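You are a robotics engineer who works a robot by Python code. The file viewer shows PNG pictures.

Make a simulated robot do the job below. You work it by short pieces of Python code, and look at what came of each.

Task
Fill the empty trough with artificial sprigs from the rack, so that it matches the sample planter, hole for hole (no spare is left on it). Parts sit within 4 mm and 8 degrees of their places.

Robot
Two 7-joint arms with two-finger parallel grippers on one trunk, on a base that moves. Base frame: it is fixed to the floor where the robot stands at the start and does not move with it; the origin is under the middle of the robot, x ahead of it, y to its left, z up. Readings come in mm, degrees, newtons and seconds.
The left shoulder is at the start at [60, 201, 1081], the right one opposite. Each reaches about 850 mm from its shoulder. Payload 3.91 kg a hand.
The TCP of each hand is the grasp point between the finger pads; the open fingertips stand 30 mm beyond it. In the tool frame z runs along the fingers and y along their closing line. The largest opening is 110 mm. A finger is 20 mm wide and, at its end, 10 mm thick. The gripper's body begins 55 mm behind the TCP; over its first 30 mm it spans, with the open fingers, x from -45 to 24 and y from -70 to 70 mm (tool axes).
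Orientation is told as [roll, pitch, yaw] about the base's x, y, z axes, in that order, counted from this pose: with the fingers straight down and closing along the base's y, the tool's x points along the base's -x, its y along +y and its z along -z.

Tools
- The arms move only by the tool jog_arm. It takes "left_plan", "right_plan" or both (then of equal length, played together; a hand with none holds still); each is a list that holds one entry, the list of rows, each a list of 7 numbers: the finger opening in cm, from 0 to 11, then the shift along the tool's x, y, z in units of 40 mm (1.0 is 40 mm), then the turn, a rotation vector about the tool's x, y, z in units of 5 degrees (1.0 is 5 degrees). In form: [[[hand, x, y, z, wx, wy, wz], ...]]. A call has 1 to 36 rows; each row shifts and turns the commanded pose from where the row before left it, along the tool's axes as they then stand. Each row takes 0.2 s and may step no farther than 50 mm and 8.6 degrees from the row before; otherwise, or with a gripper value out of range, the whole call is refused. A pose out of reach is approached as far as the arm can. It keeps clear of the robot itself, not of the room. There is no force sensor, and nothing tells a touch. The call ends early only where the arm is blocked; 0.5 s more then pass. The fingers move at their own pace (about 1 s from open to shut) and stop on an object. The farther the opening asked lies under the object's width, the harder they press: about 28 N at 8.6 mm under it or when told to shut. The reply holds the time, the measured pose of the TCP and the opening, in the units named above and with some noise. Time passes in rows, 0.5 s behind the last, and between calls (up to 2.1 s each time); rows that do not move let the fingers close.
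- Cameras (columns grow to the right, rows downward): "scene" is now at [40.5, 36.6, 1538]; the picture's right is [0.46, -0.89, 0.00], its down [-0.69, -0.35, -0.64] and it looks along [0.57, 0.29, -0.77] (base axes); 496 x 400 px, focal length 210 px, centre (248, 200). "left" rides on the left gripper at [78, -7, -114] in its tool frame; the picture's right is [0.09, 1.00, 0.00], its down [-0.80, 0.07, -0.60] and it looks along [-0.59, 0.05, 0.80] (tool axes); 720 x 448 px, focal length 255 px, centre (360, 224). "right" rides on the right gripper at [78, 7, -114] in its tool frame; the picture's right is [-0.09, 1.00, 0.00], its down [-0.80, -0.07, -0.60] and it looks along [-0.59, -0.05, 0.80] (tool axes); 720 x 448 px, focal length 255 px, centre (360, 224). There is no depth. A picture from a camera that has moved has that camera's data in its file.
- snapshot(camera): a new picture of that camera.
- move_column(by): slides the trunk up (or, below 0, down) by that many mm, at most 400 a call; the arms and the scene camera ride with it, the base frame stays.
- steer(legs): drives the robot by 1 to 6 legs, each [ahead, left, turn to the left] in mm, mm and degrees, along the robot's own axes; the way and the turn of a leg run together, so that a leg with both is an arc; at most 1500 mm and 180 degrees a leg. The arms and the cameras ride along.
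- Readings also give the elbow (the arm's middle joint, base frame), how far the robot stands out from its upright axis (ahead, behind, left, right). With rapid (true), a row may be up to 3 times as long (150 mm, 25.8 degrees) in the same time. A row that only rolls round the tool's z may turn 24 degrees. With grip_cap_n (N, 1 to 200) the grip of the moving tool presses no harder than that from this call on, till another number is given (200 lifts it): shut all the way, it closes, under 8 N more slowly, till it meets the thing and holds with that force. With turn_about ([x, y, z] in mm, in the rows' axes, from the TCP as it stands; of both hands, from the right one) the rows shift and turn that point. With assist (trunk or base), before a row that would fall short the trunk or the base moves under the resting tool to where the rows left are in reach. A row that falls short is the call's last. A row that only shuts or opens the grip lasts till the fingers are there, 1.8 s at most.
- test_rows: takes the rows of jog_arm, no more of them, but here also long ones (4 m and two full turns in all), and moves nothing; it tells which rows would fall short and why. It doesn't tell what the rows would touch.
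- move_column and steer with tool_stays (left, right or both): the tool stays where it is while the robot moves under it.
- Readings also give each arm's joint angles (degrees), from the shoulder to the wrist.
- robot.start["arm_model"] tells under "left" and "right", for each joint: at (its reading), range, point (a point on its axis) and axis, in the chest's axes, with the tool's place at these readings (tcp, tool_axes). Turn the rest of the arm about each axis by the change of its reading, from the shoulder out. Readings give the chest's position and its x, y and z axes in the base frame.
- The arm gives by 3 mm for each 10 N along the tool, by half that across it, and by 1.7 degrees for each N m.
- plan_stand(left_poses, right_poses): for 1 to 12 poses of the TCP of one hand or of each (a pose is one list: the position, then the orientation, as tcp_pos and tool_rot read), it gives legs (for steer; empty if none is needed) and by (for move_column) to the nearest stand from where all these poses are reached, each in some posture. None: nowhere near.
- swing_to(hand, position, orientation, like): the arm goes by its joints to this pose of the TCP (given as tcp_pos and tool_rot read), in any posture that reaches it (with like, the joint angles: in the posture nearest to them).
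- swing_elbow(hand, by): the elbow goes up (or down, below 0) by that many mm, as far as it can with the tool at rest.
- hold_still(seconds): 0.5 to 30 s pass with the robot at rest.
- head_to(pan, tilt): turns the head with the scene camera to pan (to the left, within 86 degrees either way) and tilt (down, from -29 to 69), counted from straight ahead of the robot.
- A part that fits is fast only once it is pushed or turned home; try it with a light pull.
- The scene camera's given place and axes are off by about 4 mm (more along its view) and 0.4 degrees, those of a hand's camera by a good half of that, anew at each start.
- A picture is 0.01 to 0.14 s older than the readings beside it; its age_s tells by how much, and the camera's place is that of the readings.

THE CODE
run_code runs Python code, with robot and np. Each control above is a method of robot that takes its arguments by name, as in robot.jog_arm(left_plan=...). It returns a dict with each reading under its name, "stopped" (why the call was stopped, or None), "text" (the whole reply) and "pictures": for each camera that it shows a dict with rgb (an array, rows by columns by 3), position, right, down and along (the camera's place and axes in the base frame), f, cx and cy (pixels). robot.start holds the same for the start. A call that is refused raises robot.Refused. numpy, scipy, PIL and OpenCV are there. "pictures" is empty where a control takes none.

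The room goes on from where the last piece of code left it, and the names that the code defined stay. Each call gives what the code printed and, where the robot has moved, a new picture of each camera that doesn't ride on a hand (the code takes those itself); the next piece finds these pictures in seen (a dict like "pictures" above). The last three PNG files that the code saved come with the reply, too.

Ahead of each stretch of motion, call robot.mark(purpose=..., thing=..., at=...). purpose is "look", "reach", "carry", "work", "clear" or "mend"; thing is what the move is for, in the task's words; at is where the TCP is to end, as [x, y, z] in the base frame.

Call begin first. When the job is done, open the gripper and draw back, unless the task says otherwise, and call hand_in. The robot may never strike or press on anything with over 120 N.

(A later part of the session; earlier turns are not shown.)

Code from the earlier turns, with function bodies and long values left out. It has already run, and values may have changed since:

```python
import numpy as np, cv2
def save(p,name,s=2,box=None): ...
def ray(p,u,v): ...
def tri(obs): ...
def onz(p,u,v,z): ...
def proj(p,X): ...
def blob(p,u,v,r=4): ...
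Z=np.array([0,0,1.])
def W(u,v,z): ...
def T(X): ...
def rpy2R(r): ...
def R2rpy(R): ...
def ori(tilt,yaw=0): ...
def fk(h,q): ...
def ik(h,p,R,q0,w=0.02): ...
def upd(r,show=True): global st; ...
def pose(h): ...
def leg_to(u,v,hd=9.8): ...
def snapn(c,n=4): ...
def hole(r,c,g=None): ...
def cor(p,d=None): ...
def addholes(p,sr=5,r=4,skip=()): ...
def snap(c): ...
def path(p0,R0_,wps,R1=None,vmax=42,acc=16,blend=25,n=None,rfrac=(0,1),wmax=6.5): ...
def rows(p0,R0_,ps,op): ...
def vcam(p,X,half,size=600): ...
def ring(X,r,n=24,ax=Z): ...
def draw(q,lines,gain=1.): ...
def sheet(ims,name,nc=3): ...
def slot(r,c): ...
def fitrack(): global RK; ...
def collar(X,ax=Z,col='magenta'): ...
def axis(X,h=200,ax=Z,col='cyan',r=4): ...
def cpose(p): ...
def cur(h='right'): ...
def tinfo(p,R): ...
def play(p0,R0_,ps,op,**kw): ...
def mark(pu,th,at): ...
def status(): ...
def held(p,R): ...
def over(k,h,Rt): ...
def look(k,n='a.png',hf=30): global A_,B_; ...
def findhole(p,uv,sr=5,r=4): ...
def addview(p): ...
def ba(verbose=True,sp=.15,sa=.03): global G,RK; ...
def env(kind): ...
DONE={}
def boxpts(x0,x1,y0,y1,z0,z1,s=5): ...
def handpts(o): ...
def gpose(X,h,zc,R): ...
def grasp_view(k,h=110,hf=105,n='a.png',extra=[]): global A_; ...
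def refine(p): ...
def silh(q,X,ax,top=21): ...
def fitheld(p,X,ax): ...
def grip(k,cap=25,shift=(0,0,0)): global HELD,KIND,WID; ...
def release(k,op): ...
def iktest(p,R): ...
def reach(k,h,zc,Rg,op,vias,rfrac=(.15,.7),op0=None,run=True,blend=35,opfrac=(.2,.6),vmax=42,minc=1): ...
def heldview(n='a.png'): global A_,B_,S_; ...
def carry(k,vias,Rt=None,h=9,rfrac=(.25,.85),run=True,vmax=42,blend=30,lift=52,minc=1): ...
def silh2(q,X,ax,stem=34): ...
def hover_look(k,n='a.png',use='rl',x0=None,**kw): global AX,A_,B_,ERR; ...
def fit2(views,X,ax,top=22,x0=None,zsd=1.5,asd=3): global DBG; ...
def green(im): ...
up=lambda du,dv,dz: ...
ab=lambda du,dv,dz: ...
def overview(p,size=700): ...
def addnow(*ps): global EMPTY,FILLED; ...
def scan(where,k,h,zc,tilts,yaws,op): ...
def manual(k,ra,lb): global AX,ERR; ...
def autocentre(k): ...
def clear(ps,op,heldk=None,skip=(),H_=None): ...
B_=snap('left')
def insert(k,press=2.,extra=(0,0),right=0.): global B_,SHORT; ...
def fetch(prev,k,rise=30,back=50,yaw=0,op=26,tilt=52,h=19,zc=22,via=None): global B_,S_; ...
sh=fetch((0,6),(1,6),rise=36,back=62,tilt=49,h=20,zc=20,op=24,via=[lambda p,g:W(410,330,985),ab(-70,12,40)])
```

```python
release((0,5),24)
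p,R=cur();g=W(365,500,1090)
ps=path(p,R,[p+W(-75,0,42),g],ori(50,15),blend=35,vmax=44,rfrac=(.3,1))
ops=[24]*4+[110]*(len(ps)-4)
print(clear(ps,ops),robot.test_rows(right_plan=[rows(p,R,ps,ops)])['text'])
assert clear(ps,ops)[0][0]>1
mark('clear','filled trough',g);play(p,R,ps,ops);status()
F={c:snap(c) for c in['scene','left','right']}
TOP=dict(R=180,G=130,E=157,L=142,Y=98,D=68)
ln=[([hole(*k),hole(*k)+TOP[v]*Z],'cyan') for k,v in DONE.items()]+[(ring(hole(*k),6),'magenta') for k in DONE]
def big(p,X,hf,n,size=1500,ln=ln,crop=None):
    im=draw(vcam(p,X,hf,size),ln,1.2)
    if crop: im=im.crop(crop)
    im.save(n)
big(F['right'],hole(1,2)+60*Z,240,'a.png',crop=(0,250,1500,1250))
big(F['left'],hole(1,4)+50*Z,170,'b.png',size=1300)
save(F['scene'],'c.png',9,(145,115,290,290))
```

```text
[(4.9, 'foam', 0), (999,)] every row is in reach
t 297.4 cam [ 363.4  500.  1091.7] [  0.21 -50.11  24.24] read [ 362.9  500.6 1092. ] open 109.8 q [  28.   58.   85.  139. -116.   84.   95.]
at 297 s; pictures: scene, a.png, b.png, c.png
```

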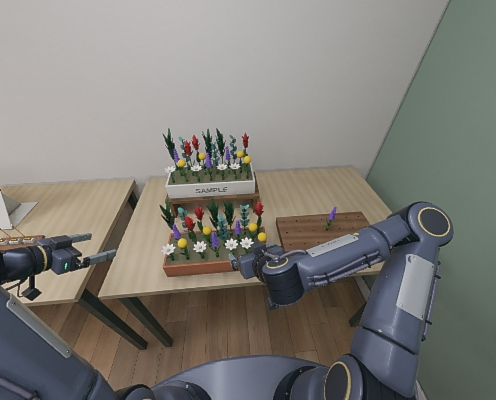

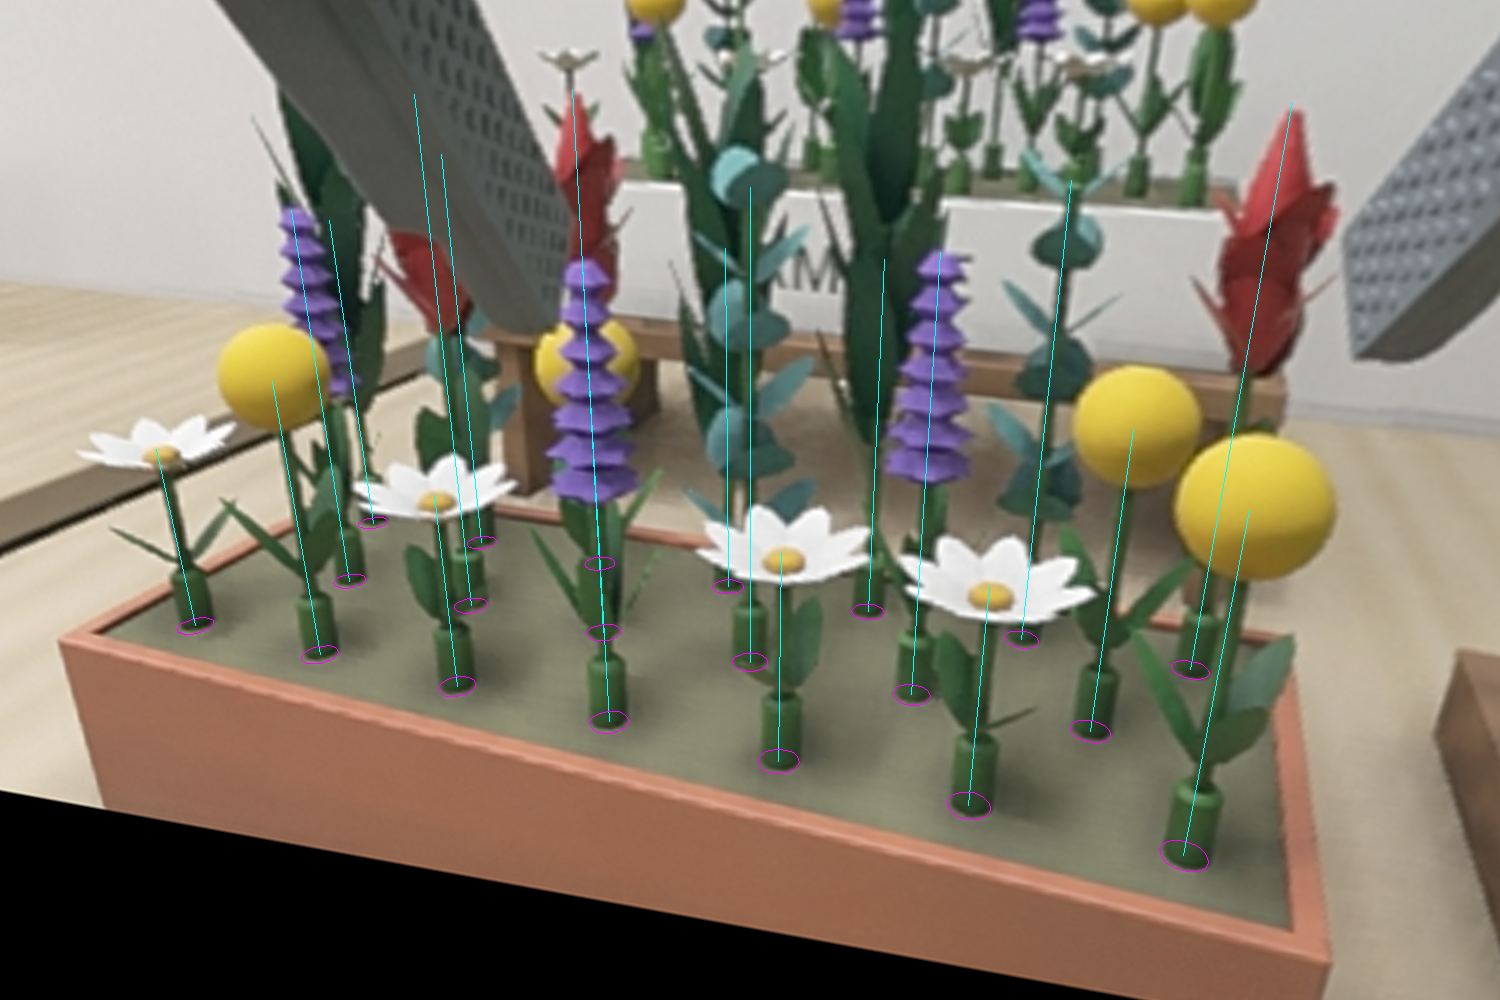

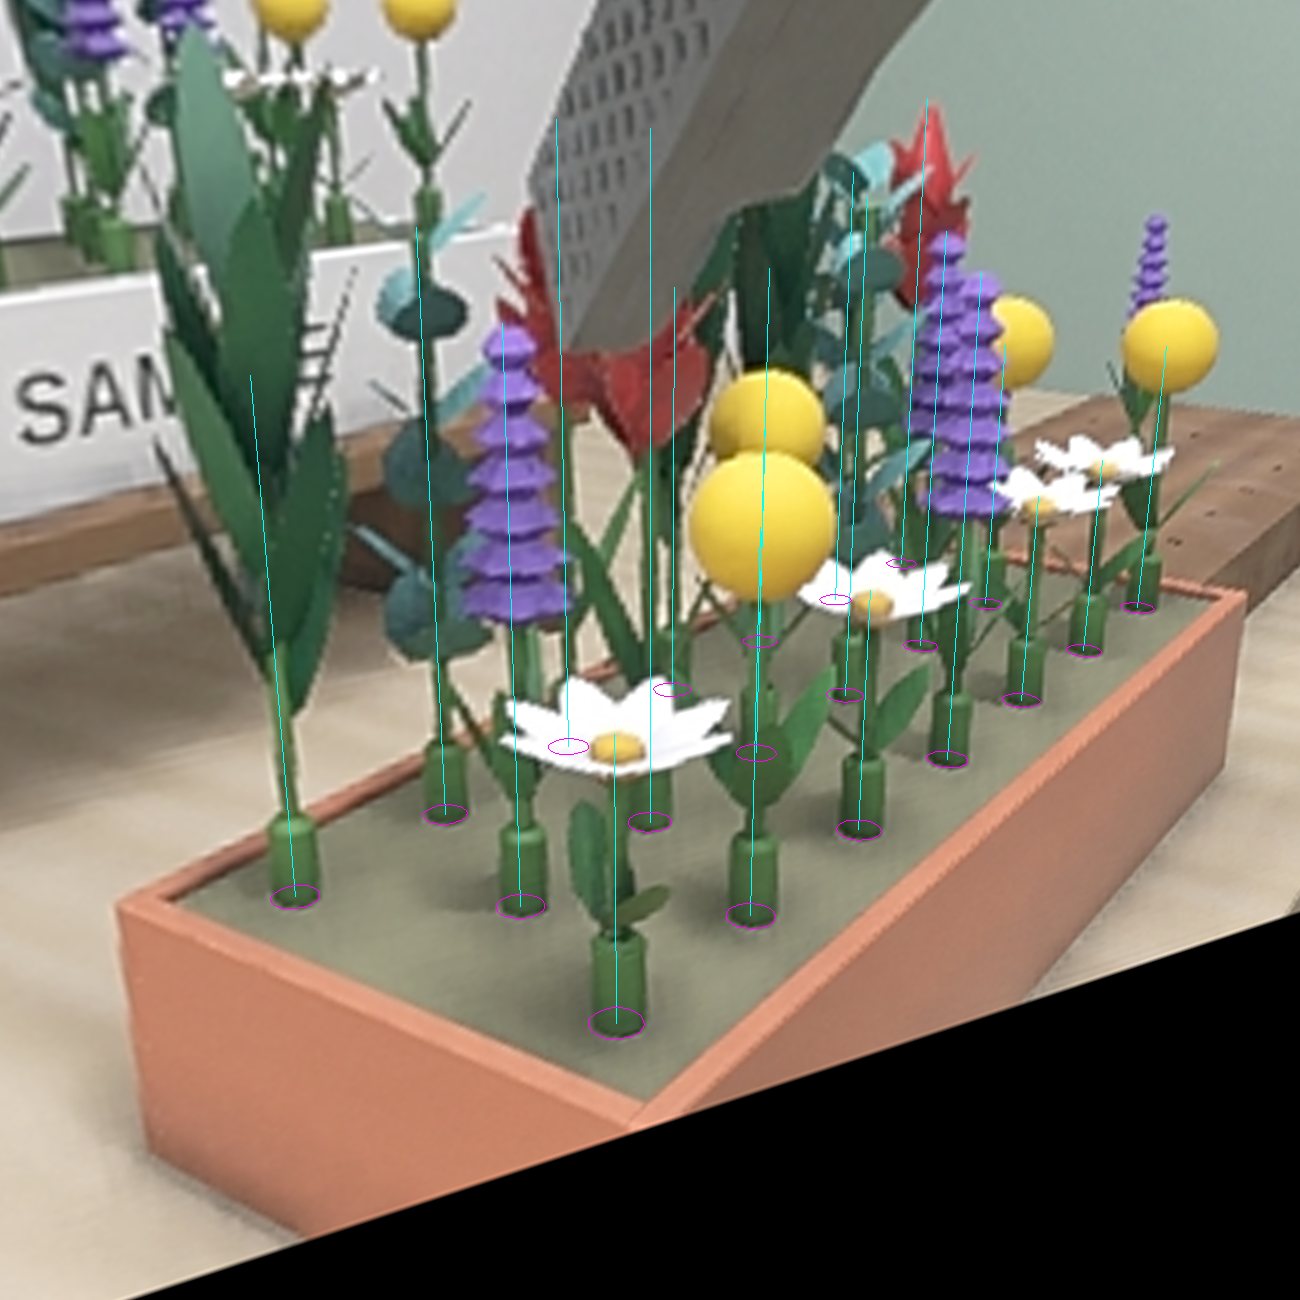

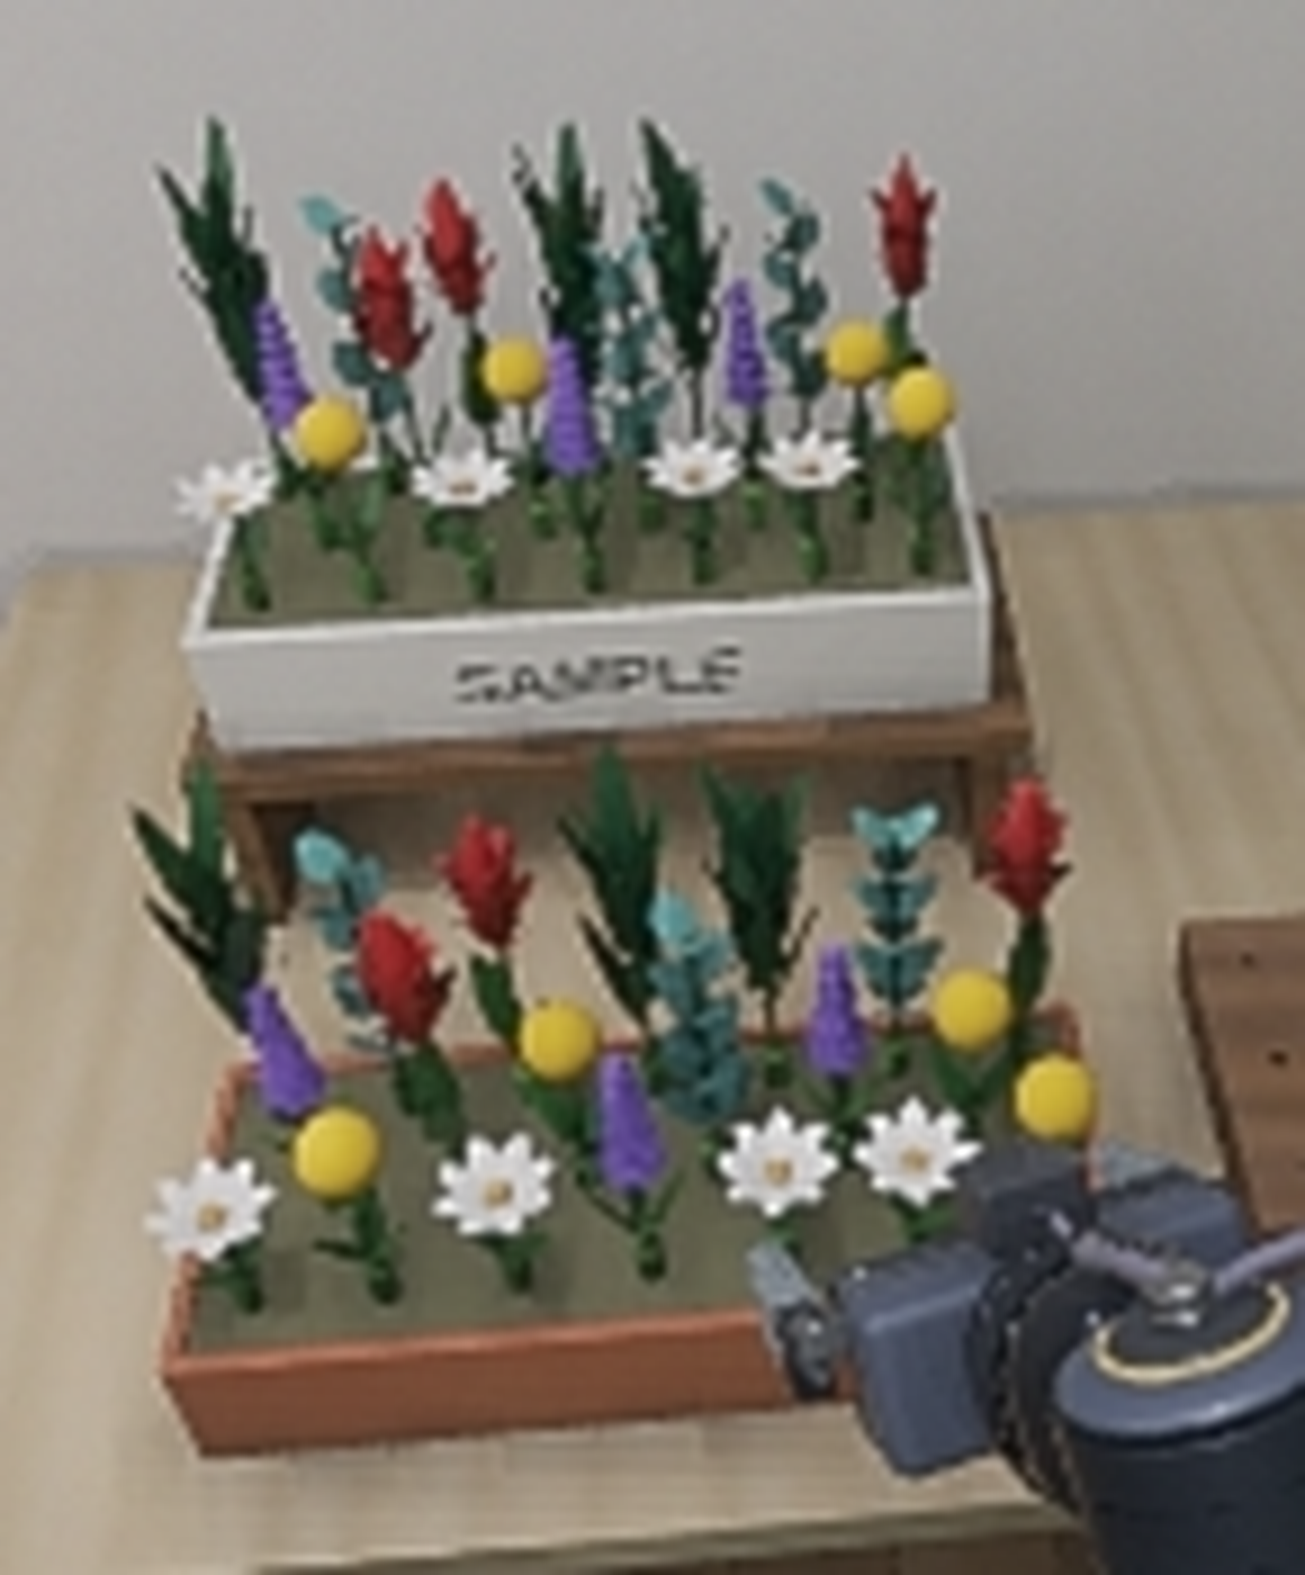

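Request:
hand_in()

```text
Handed in.
```

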